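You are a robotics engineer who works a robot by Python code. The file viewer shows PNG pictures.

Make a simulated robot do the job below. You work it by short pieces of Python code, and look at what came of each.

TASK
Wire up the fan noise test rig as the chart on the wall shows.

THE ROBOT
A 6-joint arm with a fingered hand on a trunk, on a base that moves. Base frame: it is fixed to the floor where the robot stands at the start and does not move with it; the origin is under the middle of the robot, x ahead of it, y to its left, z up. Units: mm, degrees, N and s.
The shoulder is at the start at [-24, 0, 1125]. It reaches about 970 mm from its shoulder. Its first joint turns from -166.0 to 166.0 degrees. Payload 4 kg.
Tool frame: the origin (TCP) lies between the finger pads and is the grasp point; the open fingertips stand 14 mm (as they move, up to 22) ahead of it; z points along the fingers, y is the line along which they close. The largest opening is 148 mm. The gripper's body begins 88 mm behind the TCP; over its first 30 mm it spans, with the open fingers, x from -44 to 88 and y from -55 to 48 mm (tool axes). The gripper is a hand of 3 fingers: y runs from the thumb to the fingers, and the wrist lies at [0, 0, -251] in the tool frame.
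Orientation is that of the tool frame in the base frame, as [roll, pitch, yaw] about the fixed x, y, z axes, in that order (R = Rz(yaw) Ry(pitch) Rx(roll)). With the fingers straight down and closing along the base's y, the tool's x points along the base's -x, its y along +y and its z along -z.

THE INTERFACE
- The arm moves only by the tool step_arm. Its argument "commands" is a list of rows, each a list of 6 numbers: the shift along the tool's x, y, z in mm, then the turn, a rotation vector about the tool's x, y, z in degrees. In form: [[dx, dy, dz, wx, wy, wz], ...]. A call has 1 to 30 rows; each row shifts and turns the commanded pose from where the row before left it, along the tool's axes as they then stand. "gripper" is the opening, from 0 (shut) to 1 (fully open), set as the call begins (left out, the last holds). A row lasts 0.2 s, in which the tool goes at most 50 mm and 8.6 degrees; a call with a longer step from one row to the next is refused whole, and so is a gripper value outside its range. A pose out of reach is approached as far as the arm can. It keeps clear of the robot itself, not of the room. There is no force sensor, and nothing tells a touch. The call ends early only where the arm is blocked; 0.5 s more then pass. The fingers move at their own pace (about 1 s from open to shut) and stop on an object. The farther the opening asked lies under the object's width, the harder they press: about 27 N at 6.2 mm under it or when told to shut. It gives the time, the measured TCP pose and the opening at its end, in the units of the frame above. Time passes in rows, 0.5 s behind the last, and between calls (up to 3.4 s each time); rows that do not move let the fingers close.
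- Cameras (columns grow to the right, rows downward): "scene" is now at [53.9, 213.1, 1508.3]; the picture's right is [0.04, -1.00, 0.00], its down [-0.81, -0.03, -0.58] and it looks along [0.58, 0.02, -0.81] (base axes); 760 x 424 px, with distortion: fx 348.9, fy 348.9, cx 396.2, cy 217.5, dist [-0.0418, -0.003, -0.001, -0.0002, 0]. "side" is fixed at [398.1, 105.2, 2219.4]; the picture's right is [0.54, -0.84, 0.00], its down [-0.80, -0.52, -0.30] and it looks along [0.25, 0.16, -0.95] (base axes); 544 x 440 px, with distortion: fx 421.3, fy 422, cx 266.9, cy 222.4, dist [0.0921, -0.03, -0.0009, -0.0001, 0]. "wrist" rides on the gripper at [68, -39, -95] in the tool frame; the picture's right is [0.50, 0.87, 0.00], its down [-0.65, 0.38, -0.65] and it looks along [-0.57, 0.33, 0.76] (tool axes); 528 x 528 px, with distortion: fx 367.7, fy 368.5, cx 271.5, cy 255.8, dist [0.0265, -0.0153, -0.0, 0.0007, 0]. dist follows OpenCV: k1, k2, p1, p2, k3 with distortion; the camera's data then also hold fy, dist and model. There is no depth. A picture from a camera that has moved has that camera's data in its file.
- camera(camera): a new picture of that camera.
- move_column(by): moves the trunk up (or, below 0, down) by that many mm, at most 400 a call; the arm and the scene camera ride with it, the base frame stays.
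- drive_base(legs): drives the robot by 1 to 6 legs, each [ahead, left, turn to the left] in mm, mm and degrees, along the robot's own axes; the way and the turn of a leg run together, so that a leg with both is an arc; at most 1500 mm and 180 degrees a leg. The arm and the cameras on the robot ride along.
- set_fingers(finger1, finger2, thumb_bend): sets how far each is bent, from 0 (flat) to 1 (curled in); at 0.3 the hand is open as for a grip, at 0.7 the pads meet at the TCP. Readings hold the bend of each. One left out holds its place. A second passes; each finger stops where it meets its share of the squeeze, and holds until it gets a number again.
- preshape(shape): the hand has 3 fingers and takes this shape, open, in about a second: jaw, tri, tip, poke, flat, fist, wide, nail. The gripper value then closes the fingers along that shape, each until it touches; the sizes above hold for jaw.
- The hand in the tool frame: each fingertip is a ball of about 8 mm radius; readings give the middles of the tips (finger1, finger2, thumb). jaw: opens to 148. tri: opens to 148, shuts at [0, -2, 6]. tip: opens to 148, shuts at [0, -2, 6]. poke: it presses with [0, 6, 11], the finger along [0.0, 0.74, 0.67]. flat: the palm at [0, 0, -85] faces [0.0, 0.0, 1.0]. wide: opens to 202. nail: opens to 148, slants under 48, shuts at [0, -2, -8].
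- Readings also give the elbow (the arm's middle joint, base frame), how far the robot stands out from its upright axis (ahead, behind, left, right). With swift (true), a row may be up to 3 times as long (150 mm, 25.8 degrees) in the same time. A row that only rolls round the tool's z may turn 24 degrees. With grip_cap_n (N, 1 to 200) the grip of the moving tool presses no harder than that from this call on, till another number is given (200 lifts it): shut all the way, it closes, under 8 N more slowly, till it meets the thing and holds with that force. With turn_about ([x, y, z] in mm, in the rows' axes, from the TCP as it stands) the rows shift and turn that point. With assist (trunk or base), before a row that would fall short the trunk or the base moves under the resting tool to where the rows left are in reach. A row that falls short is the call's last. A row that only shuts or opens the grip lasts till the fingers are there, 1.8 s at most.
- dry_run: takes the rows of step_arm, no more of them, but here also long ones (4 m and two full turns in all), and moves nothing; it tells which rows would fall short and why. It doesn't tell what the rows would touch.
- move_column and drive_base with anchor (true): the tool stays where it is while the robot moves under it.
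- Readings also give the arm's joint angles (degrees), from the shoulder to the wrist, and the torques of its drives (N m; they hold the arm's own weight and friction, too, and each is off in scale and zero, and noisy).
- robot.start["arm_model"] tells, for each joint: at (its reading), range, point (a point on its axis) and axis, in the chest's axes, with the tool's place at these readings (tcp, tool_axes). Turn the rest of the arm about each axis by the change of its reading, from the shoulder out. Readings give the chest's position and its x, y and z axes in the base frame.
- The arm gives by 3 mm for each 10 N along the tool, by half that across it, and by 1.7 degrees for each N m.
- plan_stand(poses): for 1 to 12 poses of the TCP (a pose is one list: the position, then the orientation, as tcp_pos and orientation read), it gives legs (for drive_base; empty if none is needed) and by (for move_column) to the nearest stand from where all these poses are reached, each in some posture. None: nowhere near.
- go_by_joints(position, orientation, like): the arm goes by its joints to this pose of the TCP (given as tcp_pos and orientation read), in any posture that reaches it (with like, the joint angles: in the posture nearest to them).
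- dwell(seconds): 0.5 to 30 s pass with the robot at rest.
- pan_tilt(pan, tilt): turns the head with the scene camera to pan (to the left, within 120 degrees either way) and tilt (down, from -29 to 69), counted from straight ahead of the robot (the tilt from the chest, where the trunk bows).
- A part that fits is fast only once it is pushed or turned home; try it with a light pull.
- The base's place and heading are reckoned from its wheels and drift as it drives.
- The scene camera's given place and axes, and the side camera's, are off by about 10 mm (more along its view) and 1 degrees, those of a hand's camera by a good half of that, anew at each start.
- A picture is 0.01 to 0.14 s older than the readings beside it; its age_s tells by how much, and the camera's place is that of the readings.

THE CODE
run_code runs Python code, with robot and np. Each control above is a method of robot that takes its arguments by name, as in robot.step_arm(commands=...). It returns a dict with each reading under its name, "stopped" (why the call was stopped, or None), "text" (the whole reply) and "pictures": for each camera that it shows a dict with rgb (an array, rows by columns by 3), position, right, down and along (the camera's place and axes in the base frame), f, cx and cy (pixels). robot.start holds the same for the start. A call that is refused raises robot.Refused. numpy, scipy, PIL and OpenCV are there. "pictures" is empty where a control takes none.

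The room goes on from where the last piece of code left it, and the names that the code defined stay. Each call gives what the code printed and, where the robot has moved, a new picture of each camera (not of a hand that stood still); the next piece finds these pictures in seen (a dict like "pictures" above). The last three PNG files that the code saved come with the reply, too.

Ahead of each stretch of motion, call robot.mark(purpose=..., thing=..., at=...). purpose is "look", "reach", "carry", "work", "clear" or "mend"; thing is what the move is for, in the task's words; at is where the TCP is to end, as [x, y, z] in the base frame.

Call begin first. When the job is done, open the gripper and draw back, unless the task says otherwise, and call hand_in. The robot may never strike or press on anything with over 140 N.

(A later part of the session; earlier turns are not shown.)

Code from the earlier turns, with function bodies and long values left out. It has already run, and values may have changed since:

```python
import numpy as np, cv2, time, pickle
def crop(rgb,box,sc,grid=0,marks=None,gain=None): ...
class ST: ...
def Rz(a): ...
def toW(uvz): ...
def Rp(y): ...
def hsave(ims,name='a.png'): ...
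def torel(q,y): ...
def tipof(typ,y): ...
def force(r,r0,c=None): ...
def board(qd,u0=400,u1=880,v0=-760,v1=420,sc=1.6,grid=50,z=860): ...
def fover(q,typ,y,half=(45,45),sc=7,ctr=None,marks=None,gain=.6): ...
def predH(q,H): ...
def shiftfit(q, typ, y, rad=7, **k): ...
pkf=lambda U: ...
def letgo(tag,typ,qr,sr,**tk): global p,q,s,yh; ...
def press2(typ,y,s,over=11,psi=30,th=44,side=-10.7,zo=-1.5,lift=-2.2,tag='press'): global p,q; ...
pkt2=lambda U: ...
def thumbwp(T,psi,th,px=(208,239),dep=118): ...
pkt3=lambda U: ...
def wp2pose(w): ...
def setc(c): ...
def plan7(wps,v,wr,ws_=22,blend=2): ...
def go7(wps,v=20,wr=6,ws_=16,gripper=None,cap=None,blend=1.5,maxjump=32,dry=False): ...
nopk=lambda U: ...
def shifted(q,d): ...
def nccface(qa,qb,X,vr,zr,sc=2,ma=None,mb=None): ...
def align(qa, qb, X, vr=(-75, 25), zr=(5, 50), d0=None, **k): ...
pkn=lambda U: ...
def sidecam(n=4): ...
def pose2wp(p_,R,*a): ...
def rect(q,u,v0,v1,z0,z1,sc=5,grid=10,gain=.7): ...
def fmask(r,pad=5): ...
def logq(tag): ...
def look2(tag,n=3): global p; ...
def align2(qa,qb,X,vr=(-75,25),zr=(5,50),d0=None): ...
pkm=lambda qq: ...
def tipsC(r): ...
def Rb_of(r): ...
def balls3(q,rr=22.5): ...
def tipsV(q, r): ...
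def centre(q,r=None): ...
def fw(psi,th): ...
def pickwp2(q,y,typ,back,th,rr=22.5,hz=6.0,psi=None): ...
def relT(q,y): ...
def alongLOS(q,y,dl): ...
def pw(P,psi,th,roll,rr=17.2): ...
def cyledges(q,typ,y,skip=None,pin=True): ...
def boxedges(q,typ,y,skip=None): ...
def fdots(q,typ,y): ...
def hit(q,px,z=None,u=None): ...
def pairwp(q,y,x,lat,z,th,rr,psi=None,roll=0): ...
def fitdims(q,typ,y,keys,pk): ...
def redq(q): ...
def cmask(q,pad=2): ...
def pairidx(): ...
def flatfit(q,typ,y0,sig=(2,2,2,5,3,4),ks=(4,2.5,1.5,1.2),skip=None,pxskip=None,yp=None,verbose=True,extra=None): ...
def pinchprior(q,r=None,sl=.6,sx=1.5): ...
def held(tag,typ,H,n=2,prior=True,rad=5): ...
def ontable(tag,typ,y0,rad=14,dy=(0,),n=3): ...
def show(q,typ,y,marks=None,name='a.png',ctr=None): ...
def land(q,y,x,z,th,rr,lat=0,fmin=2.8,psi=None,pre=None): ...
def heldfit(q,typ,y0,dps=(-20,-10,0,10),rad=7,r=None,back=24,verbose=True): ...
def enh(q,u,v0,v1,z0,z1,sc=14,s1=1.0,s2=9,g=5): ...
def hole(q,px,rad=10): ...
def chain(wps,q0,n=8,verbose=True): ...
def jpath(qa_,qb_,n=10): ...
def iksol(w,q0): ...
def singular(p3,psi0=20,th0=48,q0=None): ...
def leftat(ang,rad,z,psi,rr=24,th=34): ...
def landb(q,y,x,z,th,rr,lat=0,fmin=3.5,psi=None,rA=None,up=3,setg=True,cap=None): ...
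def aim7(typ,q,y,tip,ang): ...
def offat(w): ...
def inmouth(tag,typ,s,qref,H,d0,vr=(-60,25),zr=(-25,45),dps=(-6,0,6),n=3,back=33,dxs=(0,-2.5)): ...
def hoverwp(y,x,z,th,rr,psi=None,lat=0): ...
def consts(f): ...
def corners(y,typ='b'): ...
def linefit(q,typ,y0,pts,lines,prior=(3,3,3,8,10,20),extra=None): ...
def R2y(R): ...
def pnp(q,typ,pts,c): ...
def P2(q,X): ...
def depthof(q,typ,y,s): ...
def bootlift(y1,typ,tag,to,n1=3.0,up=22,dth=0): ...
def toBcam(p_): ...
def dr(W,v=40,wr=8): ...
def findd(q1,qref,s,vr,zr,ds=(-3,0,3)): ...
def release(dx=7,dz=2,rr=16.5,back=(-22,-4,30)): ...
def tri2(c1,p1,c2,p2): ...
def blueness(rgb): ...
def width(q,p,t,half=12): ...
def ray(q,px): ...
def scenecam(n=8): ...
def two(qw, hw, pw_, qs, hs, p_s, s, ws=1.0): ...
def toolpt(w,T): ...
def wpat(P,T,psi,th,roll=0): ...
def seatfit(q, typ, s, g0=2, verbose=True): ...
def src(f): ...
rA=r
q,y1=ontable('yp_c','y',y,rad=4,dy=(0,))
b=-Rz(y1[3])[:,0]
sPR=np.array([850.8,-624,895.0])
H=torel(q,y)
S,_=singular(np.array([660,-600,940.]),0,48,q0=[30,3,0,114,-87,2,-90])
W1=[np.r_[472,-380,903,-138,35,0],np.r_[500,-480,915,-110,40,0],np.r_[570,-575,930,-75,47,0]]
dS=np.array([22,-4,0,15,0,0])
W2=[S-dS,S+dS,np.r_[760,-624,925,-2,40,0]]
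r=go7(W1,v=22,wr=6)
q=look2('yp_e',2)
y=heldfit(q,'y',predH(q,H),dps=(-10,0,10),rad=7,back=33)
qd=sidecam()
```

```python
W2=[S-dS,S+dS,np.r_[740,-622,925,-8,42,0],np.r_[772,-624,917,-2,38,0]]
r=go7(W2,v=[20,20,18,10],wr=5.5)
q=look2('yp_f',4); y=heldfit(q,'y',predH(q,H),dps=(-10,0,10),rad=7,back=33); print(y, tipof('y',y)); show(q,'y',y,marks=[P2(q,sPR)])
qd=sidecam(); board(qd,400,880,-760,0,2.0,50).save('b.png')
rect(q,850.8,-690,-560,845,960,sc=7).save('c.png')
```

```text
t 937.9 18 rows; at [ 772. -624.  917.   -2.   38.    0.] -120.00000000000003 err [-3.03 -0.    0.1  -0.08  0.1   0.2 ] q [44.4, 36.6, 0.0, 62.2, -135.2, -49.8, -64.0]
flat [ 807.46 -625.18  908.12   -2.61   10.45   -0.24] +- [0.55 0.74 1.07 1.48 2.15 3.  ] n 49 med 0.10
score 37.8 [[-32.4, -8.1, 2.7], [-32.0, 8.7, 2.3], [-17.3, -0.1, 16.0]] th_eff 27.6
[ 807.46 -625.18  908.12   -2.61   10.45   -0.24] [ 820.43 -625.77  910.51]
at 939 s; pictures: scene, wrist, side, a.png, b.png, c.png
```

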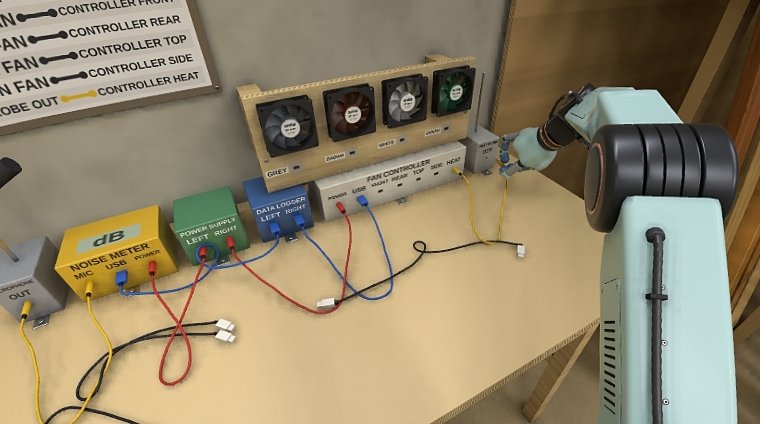

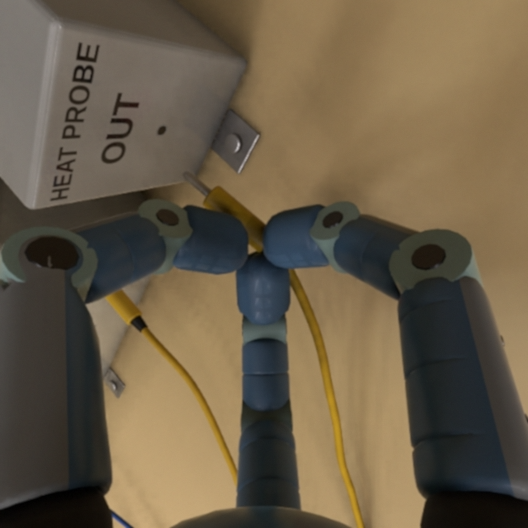

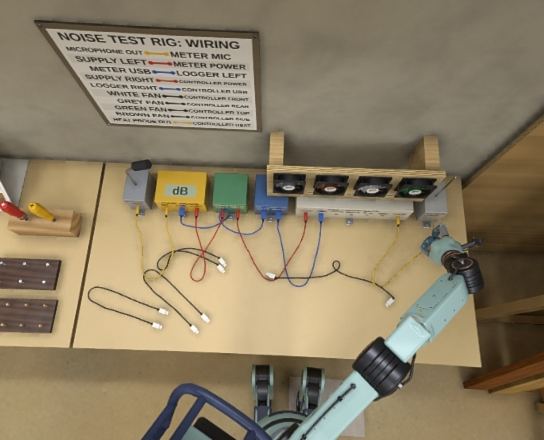

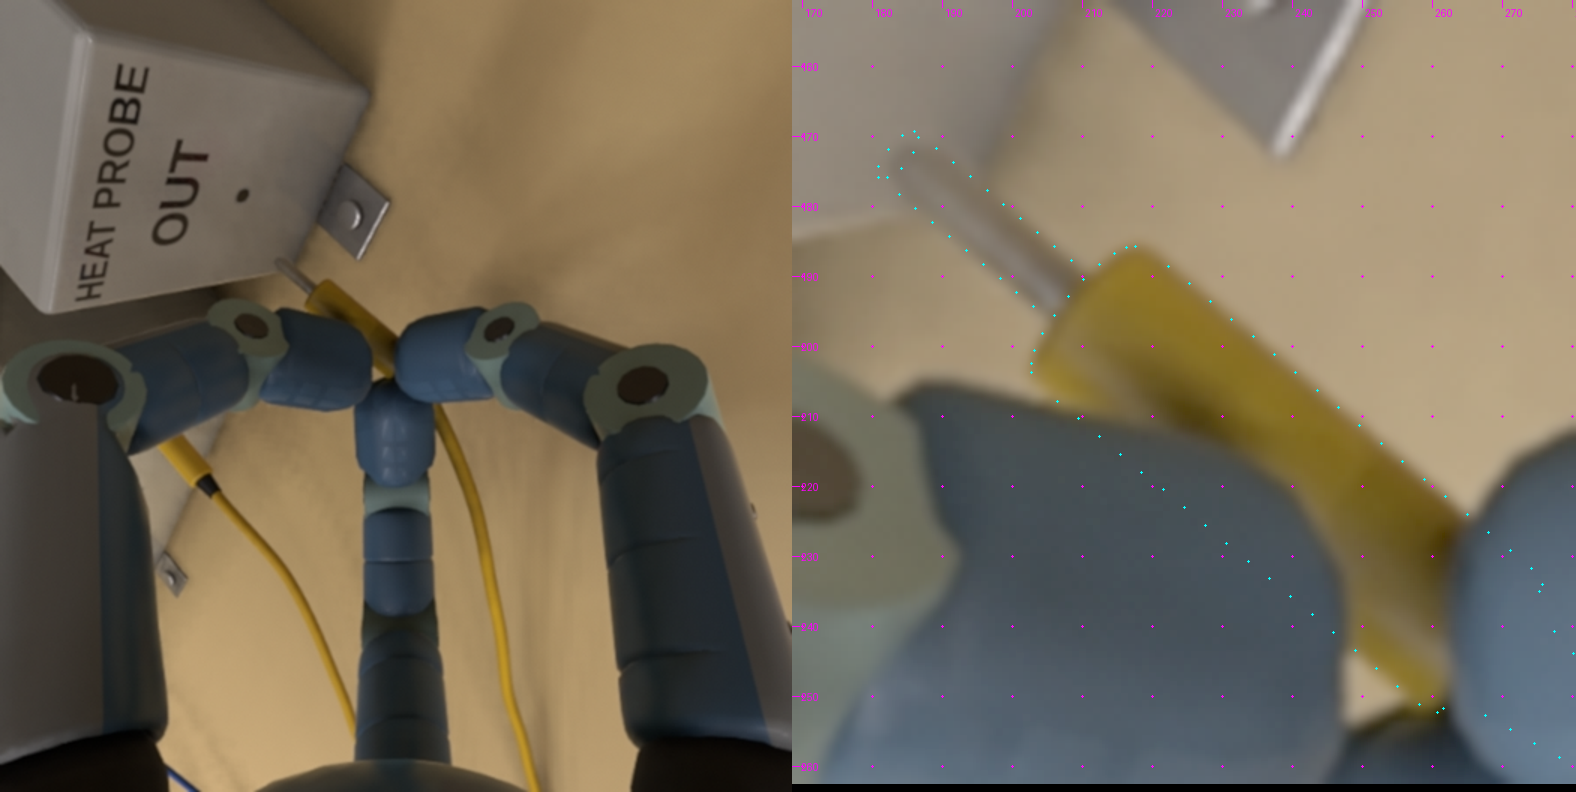

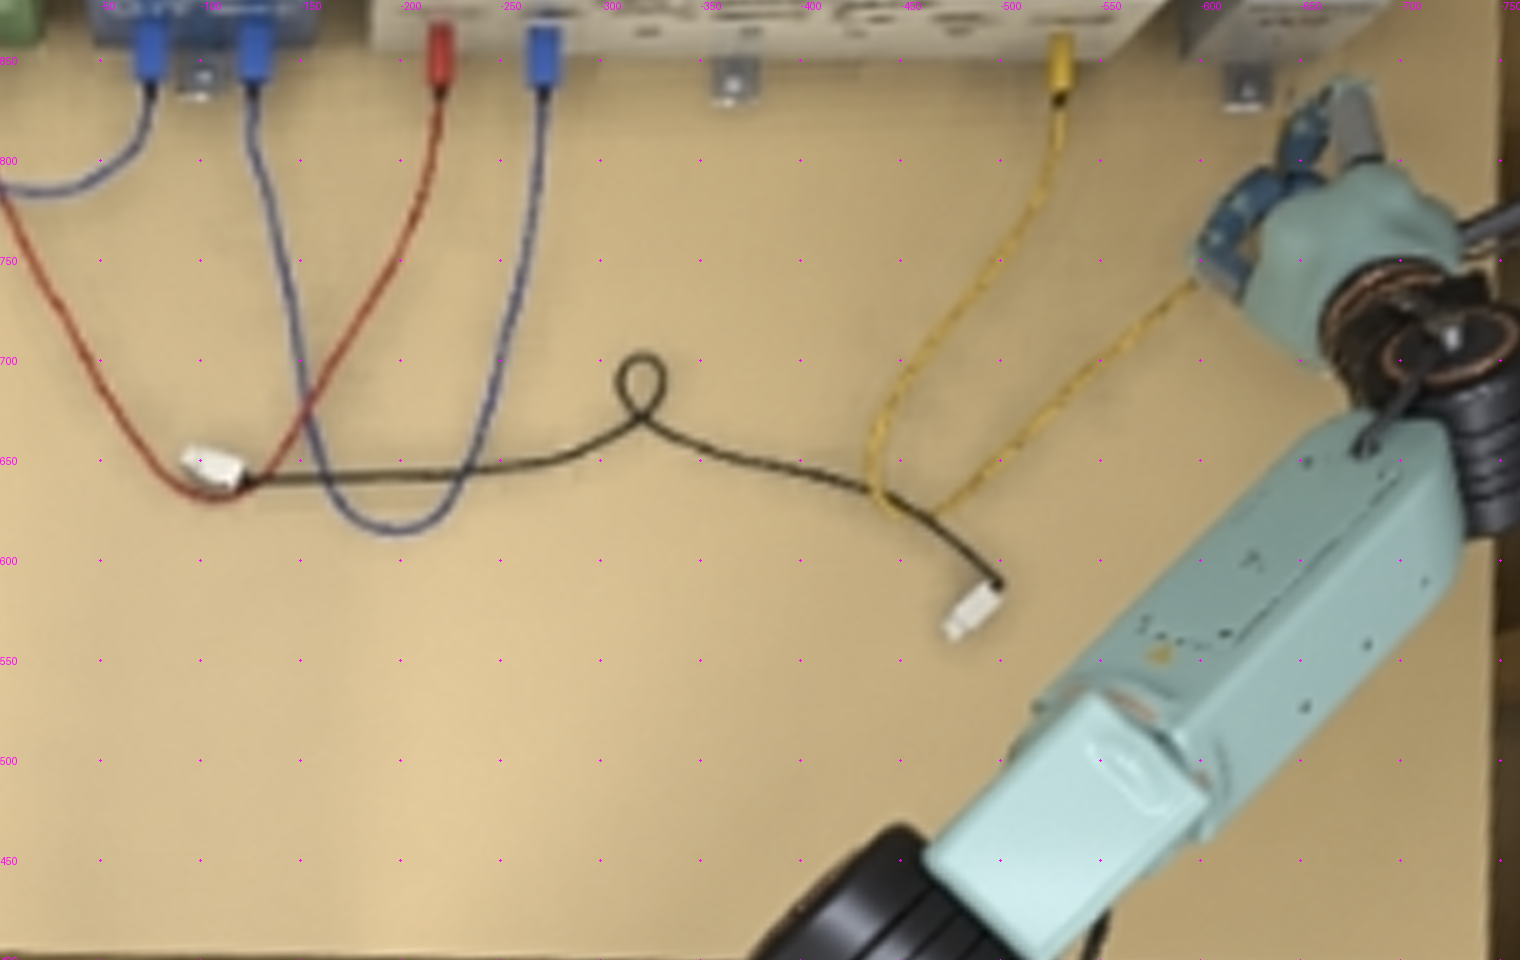

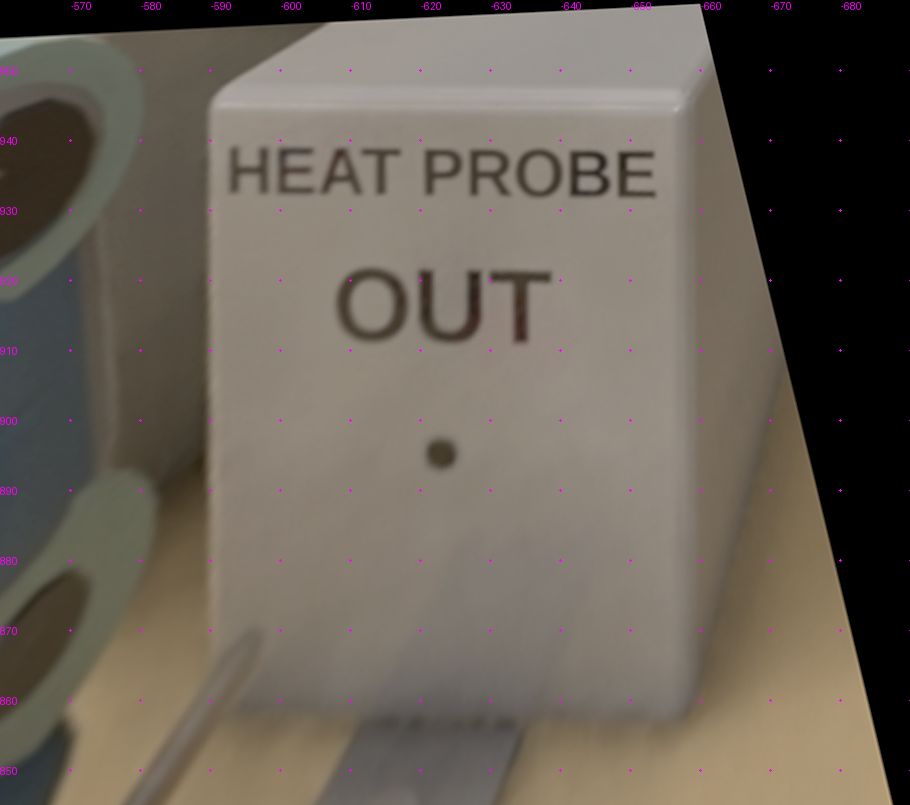

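```python
qPR=q; sPR=hit(q,hole(q,P2(q,[850.8,-623,895.3])),u=850.8); print(sPR)
yp=predH(q,H); print(yp,y); ym=0.45*yp+0.55*y
ym=flatfit(q,'y',ym,sig=(1,1,1,1.2,1.2,1),ks=(1.5,1.2),pxskip=cmask(q),extra=pinchprior(q)); H=torel(q,ym); relT(q,ym)
w=aim7('y',q,ym,sPR+[-6,0,0],(0,0,0)); print(w)
r=go7([w+[-9,0,4,0,0,0],w],v=[8,4],wr=3,blend=1); rB=r
def both(tag,s,qref,vr=(-30,30),zr=(-20,45),hs=None):
    q1=look2(tag,4); dd=findd(q1,qref,s,vr,zr,ds=(-2,0,2)); qq=shifted(q1,dd); qs=scenecam(10); c=np.round(P2(qq,s)).astype(int)
    return qq,qs,c
qq,qs,c=both('pr_a',sPR,qPR)
a=crop(qq['rgb'],(c[0]-25,c[1]-25,c[0]+65,c[1]+65),9,grid=10,gain=.7,marks=[P2(qq,sPR)])
b=crop(qs['rgb'],(465,135,515,185),16,grid=5,gain=.7); hsave([a,b],'a.png')
print(tipof('y',predH(qq,H))-sPR, P2(qq,sPR), P2(qq,tipof('y',predH(qq,H))))
```

```text
[ 850.8  -623.01  895.19]
[ 808.57 -622.99  903.77    0.79    3.15   -0.24] [ 807.46 -625.18  908.12   -2.61   10.45   -0.24]
flat [ 807.95 -624.37  906.87   -0.91    7.9    -0.24] +- [0.31 0.37 0.53 0.67 1.01 1.  ] n 50 med 0.16
tips in plug frame [[-33.1, -8.0, 2.6], [-32.1, 8.8, 2.1], [-18.3, -0.3, 16.5]]
[ 794.39 -623.3   910.67   -1.1    30.1     0.  ]
t 940.6 7 rows; at [ 794.39 -623.3   910.67   -1.1    30.1     0.  ] -120.00000000000003 err [-3.42 -0.41 -0.03 -0.08 -0.2   0.1 ] q [41.5, 45.2, 0.0, 42.8, -149.1, -61.6, -49.5]
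best (0.952, array([ 0.41, -1.13, -0.06]))
[-7.81 -0.65  0.99] [171.17 162.07] [185.07 173.66]
at 941 s; pictures: scene, wrist, side, a.png
```

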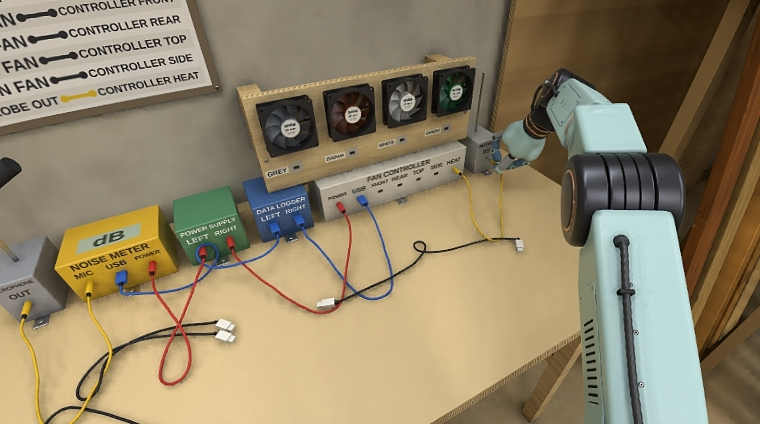

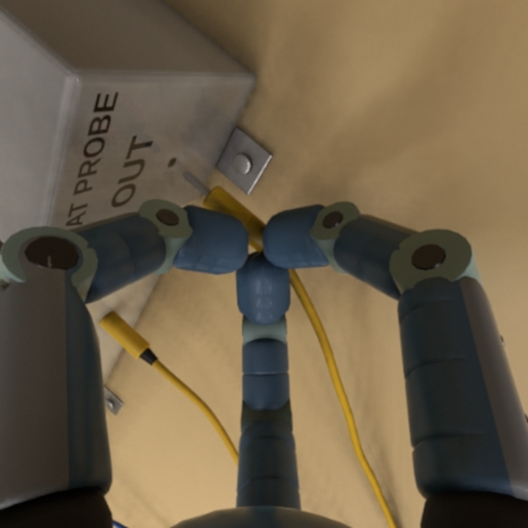

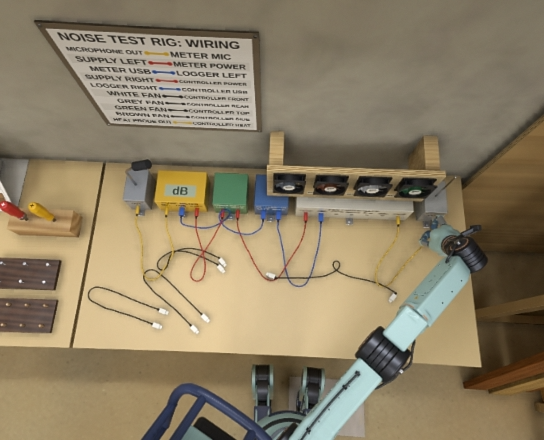

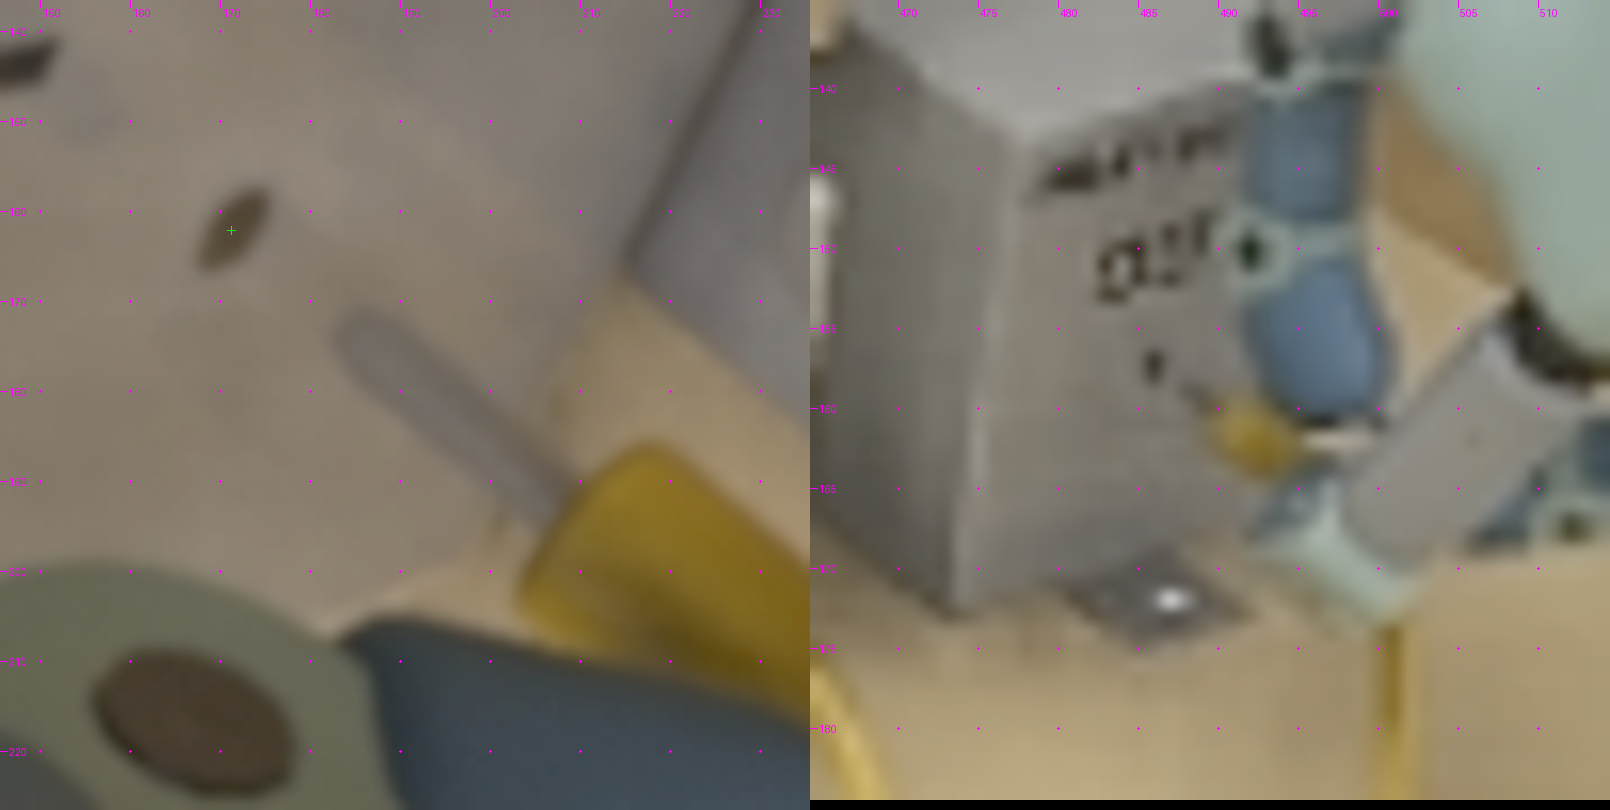

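```python
qsb=toBcam(qs); hs=hole(qs,(486,157.3),rad=2); print(hs)
e=two(qq,(171.4,162.1),(183.9,172.5),qsb,hs,(487.9,158.7),sPR)
e2=two(qq,(171.4,162.1),P2(qq,predH(qq,H)[:3]),qsb,hs,(490.6,160.8),sPR)
yy=predH(qq,H); o=hs-P2(qsb,sPR)
mk=[P2(qsb,tipof('y',yy))+o,P2(qsb,yy[:3])+o,P2(qsb,yy[:3]-14*Rp(yy)[:,0])+o,P2(qsb,sPR+[-20,0,0])+o]
hsave([crop(qs['rgb'],(478,148,503,173),32,grid=5,gain=.7,marks=mk),crop(qs['rgb'],(478,148,503,173),32,grid=5,gain=.7)],'a.png'); print(np.round(mk,1))
```

```text
[486.05 157.36]
[-6.59 -0.01 -0.06] res [ 0.3  0.  -0.5 -0.7] anchor [0.2 0. ] [-0.7  3.7]
[-19.99   0.79  -0.93] res [-0.5 -0.   1.1  1.2] anchor [0.2 0. ] [-0.7  3.7]
[[488.3 158.3]
 [491.8 160.5]
 [495.5 162.9]
 [491.2 160.8]]
at 941 s; pictures: a.png
```

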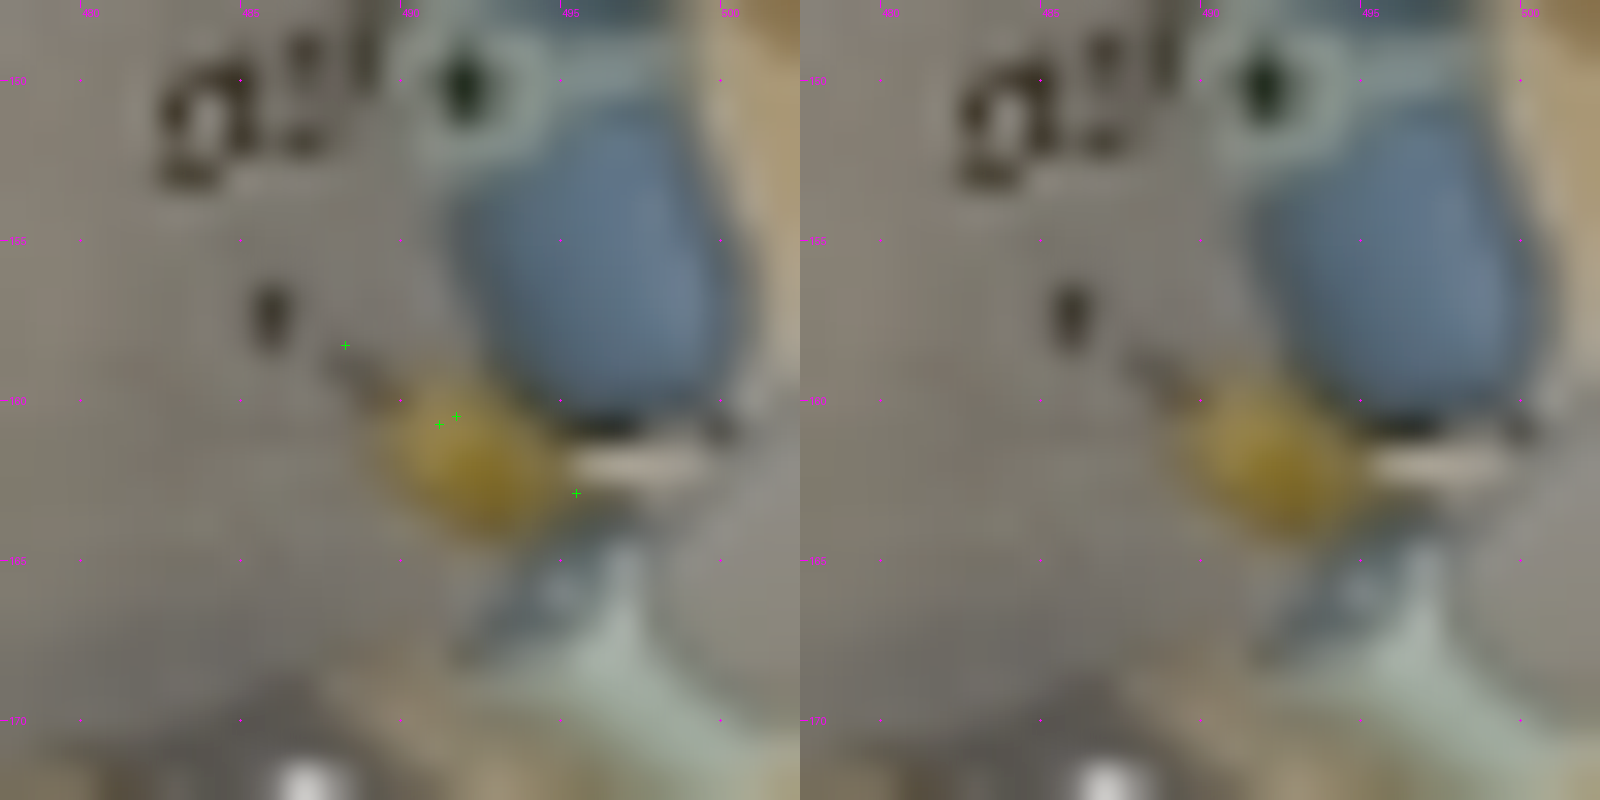

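```python
robot.mark(purpose="work", thing=ST.thing, at=list(np.round(toW(ST.w[:3]+[24,0,3]),0)))
T=np.array(ST.r['fingertips'])[:2].mean(0); P0=toolpt(ST.w,T); a0=ST.w[3:5].copy()
r=go7([wpat(P0+[10.5,0,0.1],T,*a0)],v=2.2,cap=18); print(force(r,rB)[0], r['fingertips'])
qq,qs,c=both('pr_b',sPR,qPR)
a=crop(qq['rgb'],(c[0]-25,c[1]-25,c[0]+65,c[1]+65),9,grid=10,gain=.7,marks=[P2(qq,sPR)])
b=crop(qs['rgb'],(465,135,515,185),16,grid=5,gain=.7); hsave([a,b],'a.png')
print(tipof('y',predH(qq,H))-sPR)
```

```text
t 942.2 6 rows; at [ 804.89 -623.3   910.77   -1.1    30.1     0.  ] -120.00000000000003 err [-3.45  0.56  0.36  0.02 -0.1   0.1 ] q [40.9, 47.8, 0.0, 37.6, -150.0, -63.5, -47.4]
[ 2.53 -0.18 -0.26] [[7.3, 3.3, -1.0], [-7.0, 3.8, -0.7], [0.3, -17.4, -7.5]]
best (0.846, array([-0.48,  0.65,  0.55]))
[ 2.04 -1.49  1.3 ]
at 942 s; pictures: scene, wrist, side, a.png
```

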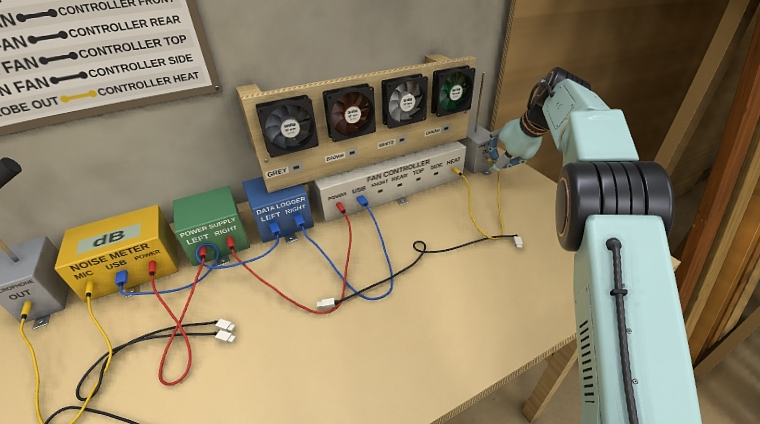

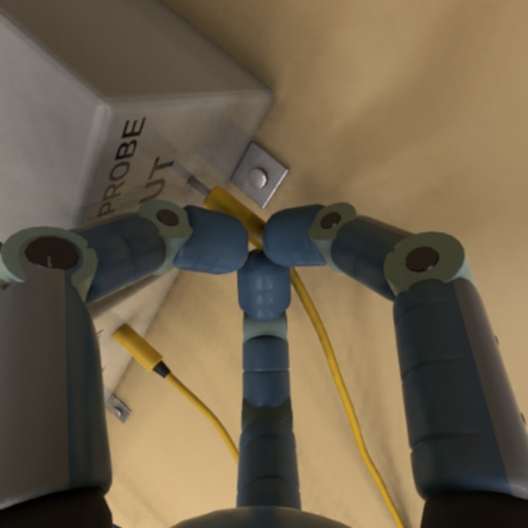

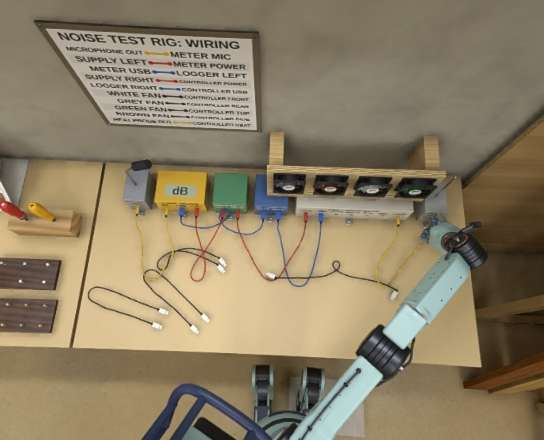

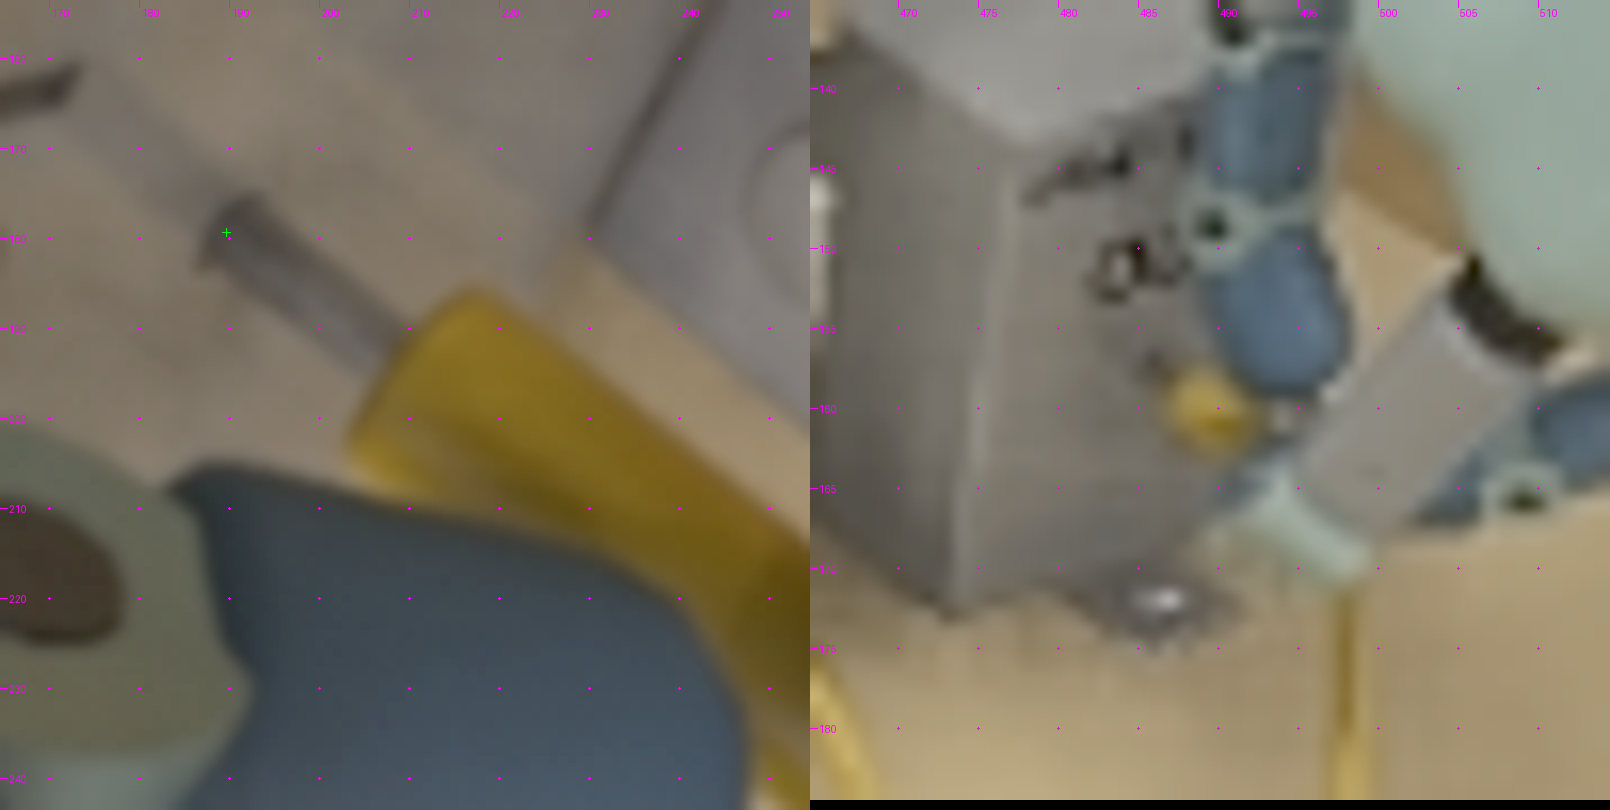

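```python
W=[wpat(P0+[13.5,0.3,0.3],T,-1,33.5),wpat(P0+[17,0.5,0.7],T,-1,38),wpat(P0+[20.5,0.6,1.3],T,-1,41)]
r=go7(W,v=2.2,wr=2.0,blend=.8,cap=20); print(force(r,rB)[0], r['fingertips'])
qq,qs,c=both('pr_c',sPR,qPR)
a=crop(qq['rgb'],(c[0]-35,c[1]-35,c[0]+85,c[1]+85),7,grid=10,gain=.7,marks=[P2(qq,sPR)])
b=crop(qs['rgb'],(465,135,515,185),16,grid=5,gain=.7); hsave([a,b],'a.png')
print(tipsV(qq,ST.r)-sPR)
```

```text
t 944.1 7 rows; at [ 813.81 -622.68  911.69   -1.     41.      0.  ] -120.00000000000003 err [-7.12 -0.87  0.86 -0.08 -0.1   0.1 ] q [42.5, 41.9, 0.0, 53.6, -134.4, -50.1, -62.2]
[11.17 -0.55 -1.29] [[8.7, 5.1, -0.6], [-9.4, 5.2, 0.6], [0.3, -17.4, -7.5]]
best (0.9, array([-0.74, -1.42,  0.52]))
[[-38.19 -10.59   3.23]
 [-37.14   7.49   2.29]
 [-25.54  -2.46  23.19]]
at 944 s; pictures: scene, wrist, side, a.png
```

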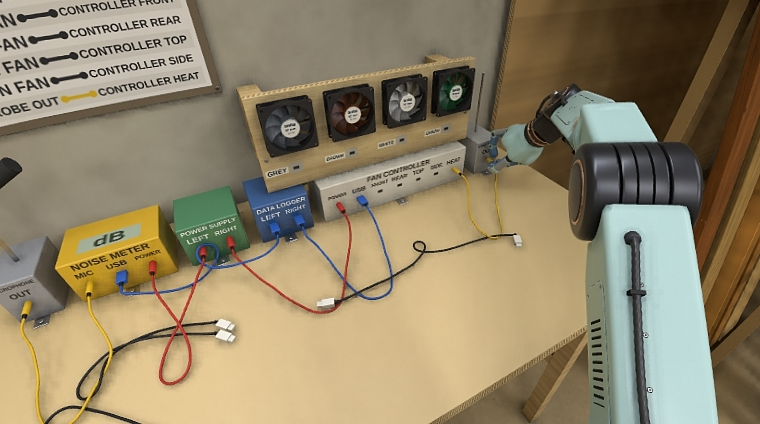

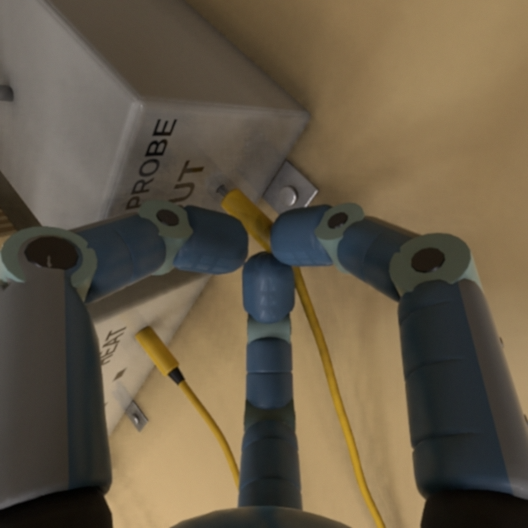

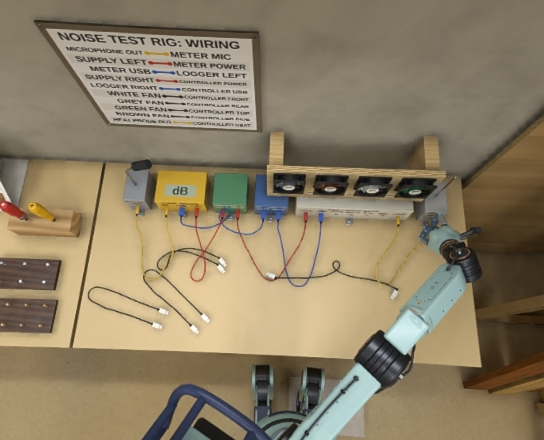

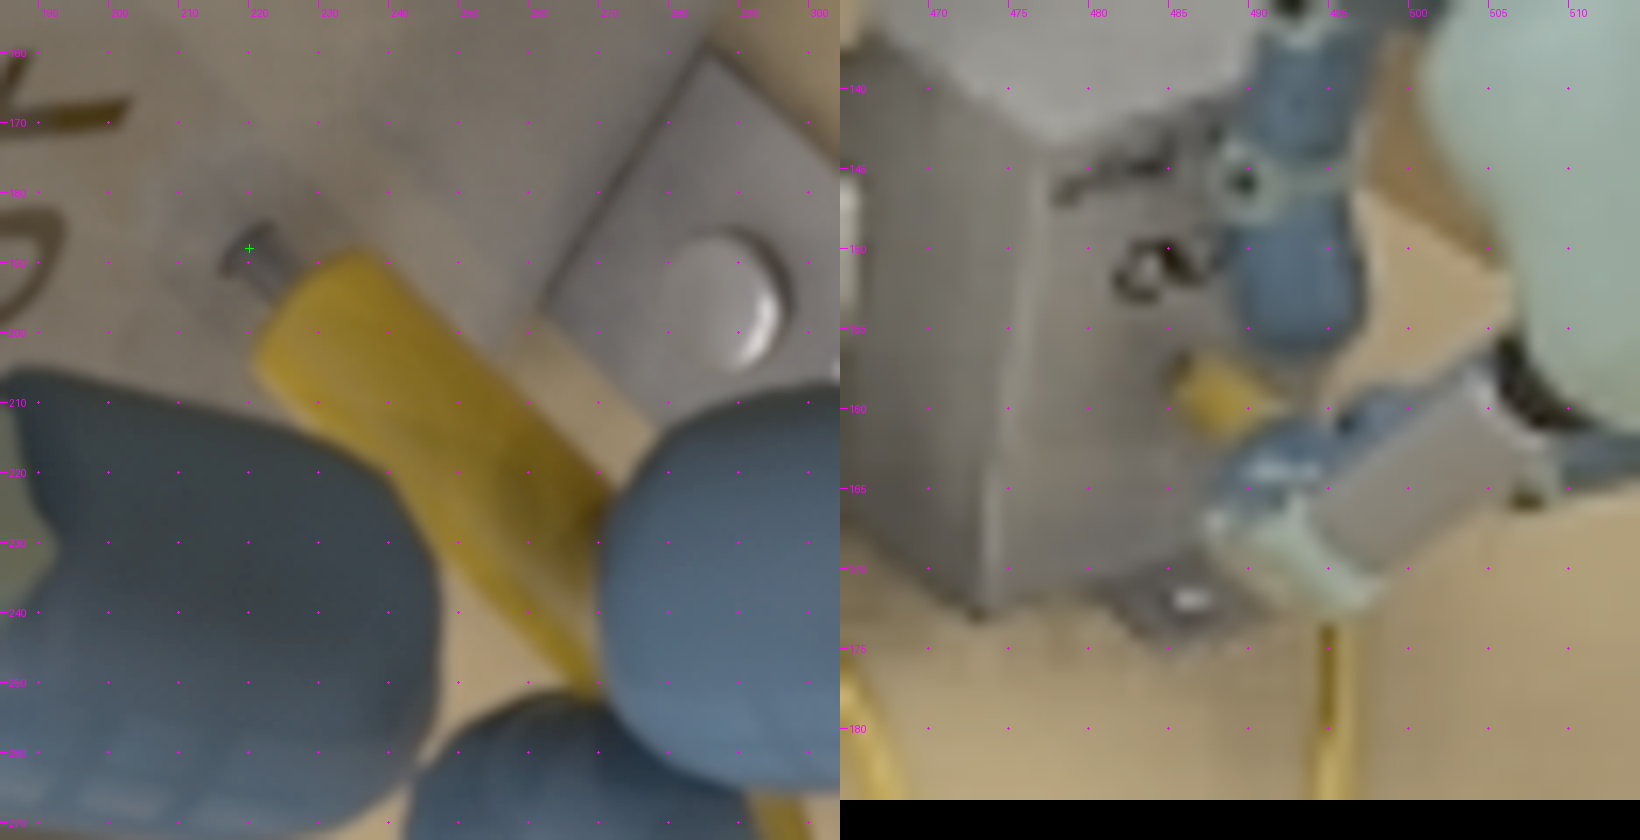

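```python
W=[wpat(P0+[22.5,1.7,3.0],T,-1,42),wpat(P0+[27.5,1.9,3.8],T,-1,42.5)]
r=go7(W,v=2.2,wr=2.0,blend=.8); print(force(r,rB)[0], r['fingertips'])
qq,qs,c=both('pr_d',sPR,qPR)
a=crop(qq['rgb'],(c[0]-35,c[1]-35,c[0]+85,c[1]+85),7,grid=10,gain=.7,marks=[P2(qq,sPR)])
b=crop(qs['rgb'],(465,135,515,185),16,grid=5,gain=.7); hsave([a,b],'a.png')
print(tipsV(qq,ST.r)-sPR)
y=shiftfit(qq,'y',np.r_[sPR-[1,0,0],0,0,0],rad=8,sig=(3,2,2,3,3,1),ks=(3,2,1.5,1.2),pxskip=cmask(qq)); depthof(qq,'y',y,sPR)
```

```text
t 945.4 5 rows; at [ 820.67 -621.38  914.13   -1.     42.5     0.  ] -120.00000000000003 err [-6.43 -0.78  1.   -0.18 -0.4  -0.1 ] q [42.1, 42.1, 0.0, 53.2, -133.6, -49.3, -62.4]
[10.16  1.08  0.31] [[8.7, 6.7, -0.4], [-9.4, 5.2, 0.6], [0.3, -17.4, -7.5]]
best (0.814, array([-0.48,  0.13,  0.49]))
[[-31.31  -8.85   4.7 ]
 [-29.15   9.21   4.93]
 [-18.02  -0.68  26.11]]
flat [ 847.17 -626.46  901.63   -2.1    -0.36   -0.  ] +- [0.7  0.79 1.2  1.58 2.23 1.  ] n 43 med 0.28
gap to face 0.80  (dv 0.56 dz 0.37; LOS shift 7.8)
at 945 s; pictures: scene, wrist, side, a.png
```

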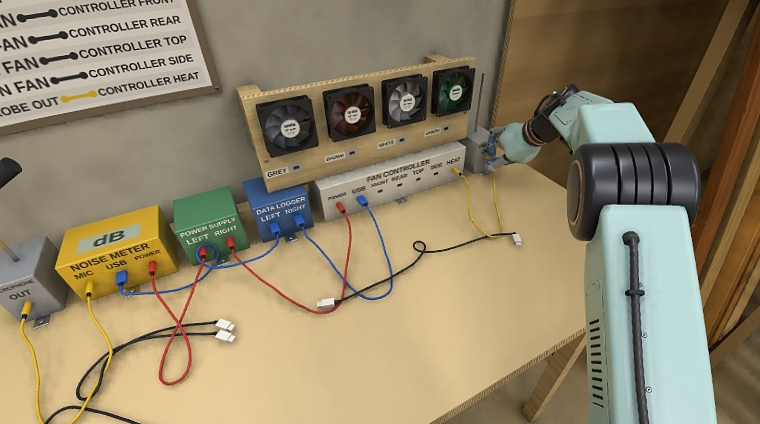

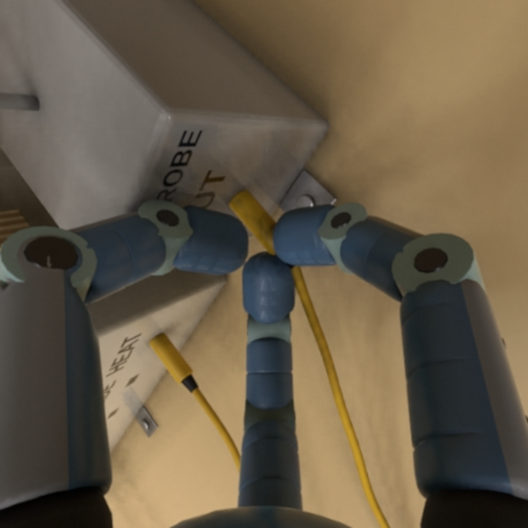

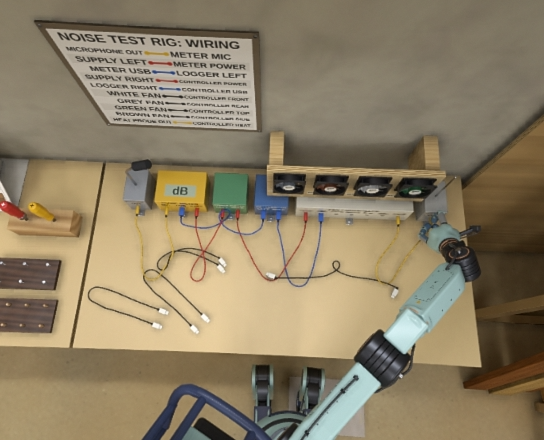

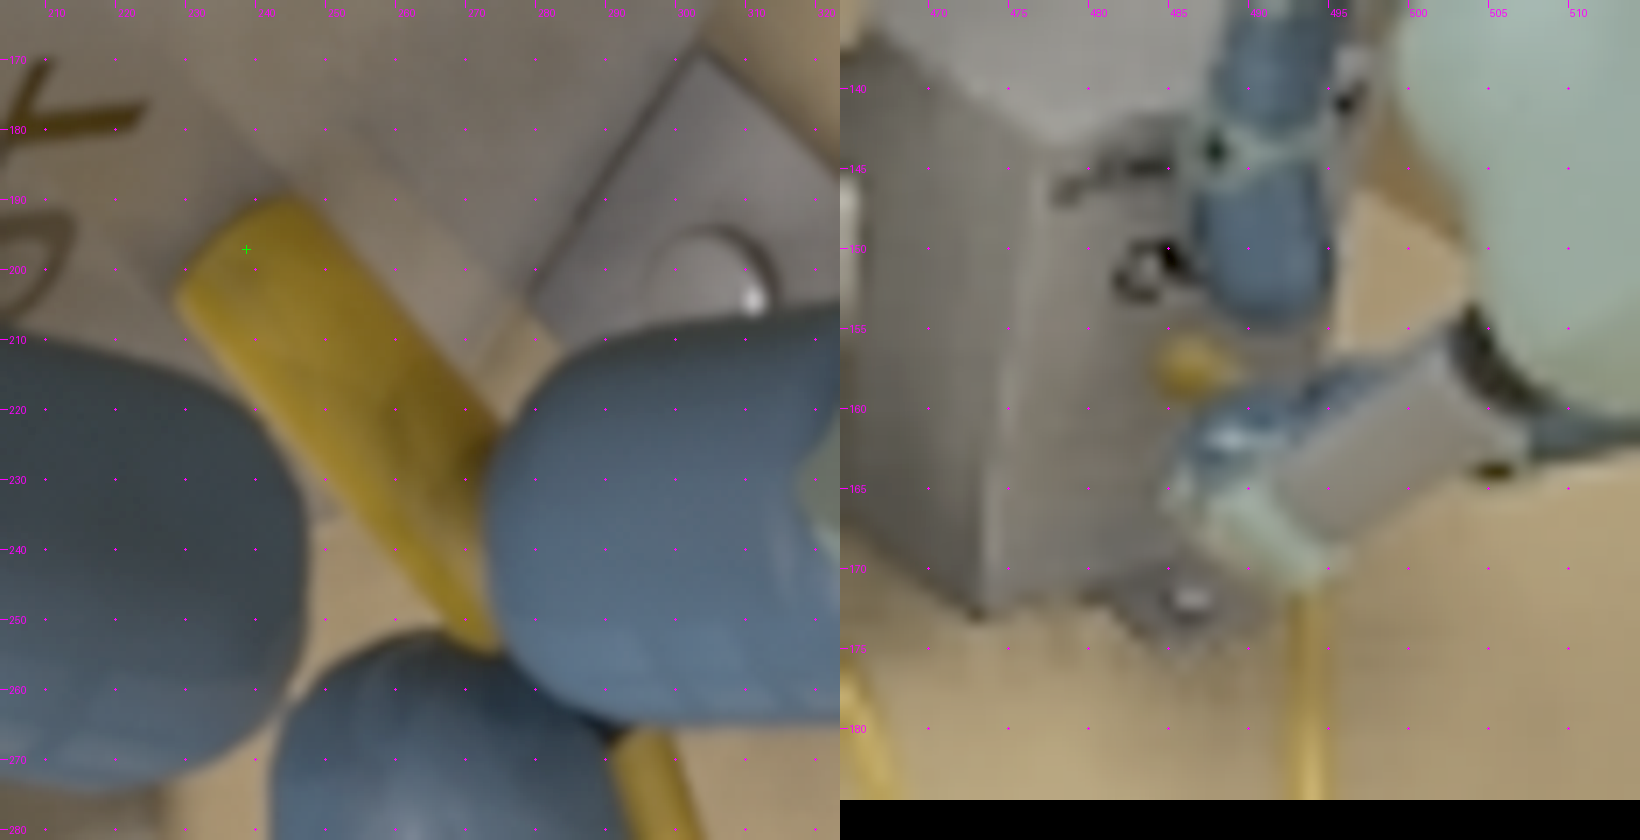

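```python
r=go7([wpat(P0+[29.5,1.6,4.0],T,-1,42.5)],v=2.2); print(force(r,rB)[0], r['fingertips'])
qq,qs,c=both('pr_e',sPR,qPR)
print(tipsV(qq,ST.r)-sPR)
y=shiftfit(qq,'y',np.r_[sPR-[0.5,0,0],0,0,0],rad=5,sig=(2,.7,.7,2,2,1),ks=(3,2,1.5,1.2),pxskip=cmask(qq)); depthof(qq,'y',y,sPR)
hsave([fover(qq,'y',y,half=(56,56),sc=8,marks=[P2(qq,sPR)])],'a.png')
```

```text
t 946.2 2 rows; at [ 822.67 -621.68  914.33   -1.     42.5     0.  ] -120.00000000000003 err [-7.92 -1.58  0.4  -0.18 -0.4  -0.2 ] q [42.1, 42.3, 0.0, 52.8, -133.7, -49.4, -62.3]
[14.78  0.94  0.22] [[8.7, 6.7, -0.4], [-9.4, 5.2, 0.6], [0.0, -16.0, -8.3]]
best (0.817, array([-0.78, -1.  ,  0.23]))
[[-30.84  -9.46   4.53]
 [-28.68   8.6    4.74]
 [-19.12  -0.93  25.58]]
flat [ 850.22 -623.79  897.41   -0.01   -2.45   -0.  ] +- [0.65 0.73 1.09 1.43 2.06 1.  ] n 43 med 0.36
gap to face -0.32  (dv 0.48 dz 0.32; LOS shift 2.5)
at 946 s; pictures: scene, wrist, side, a.png
```

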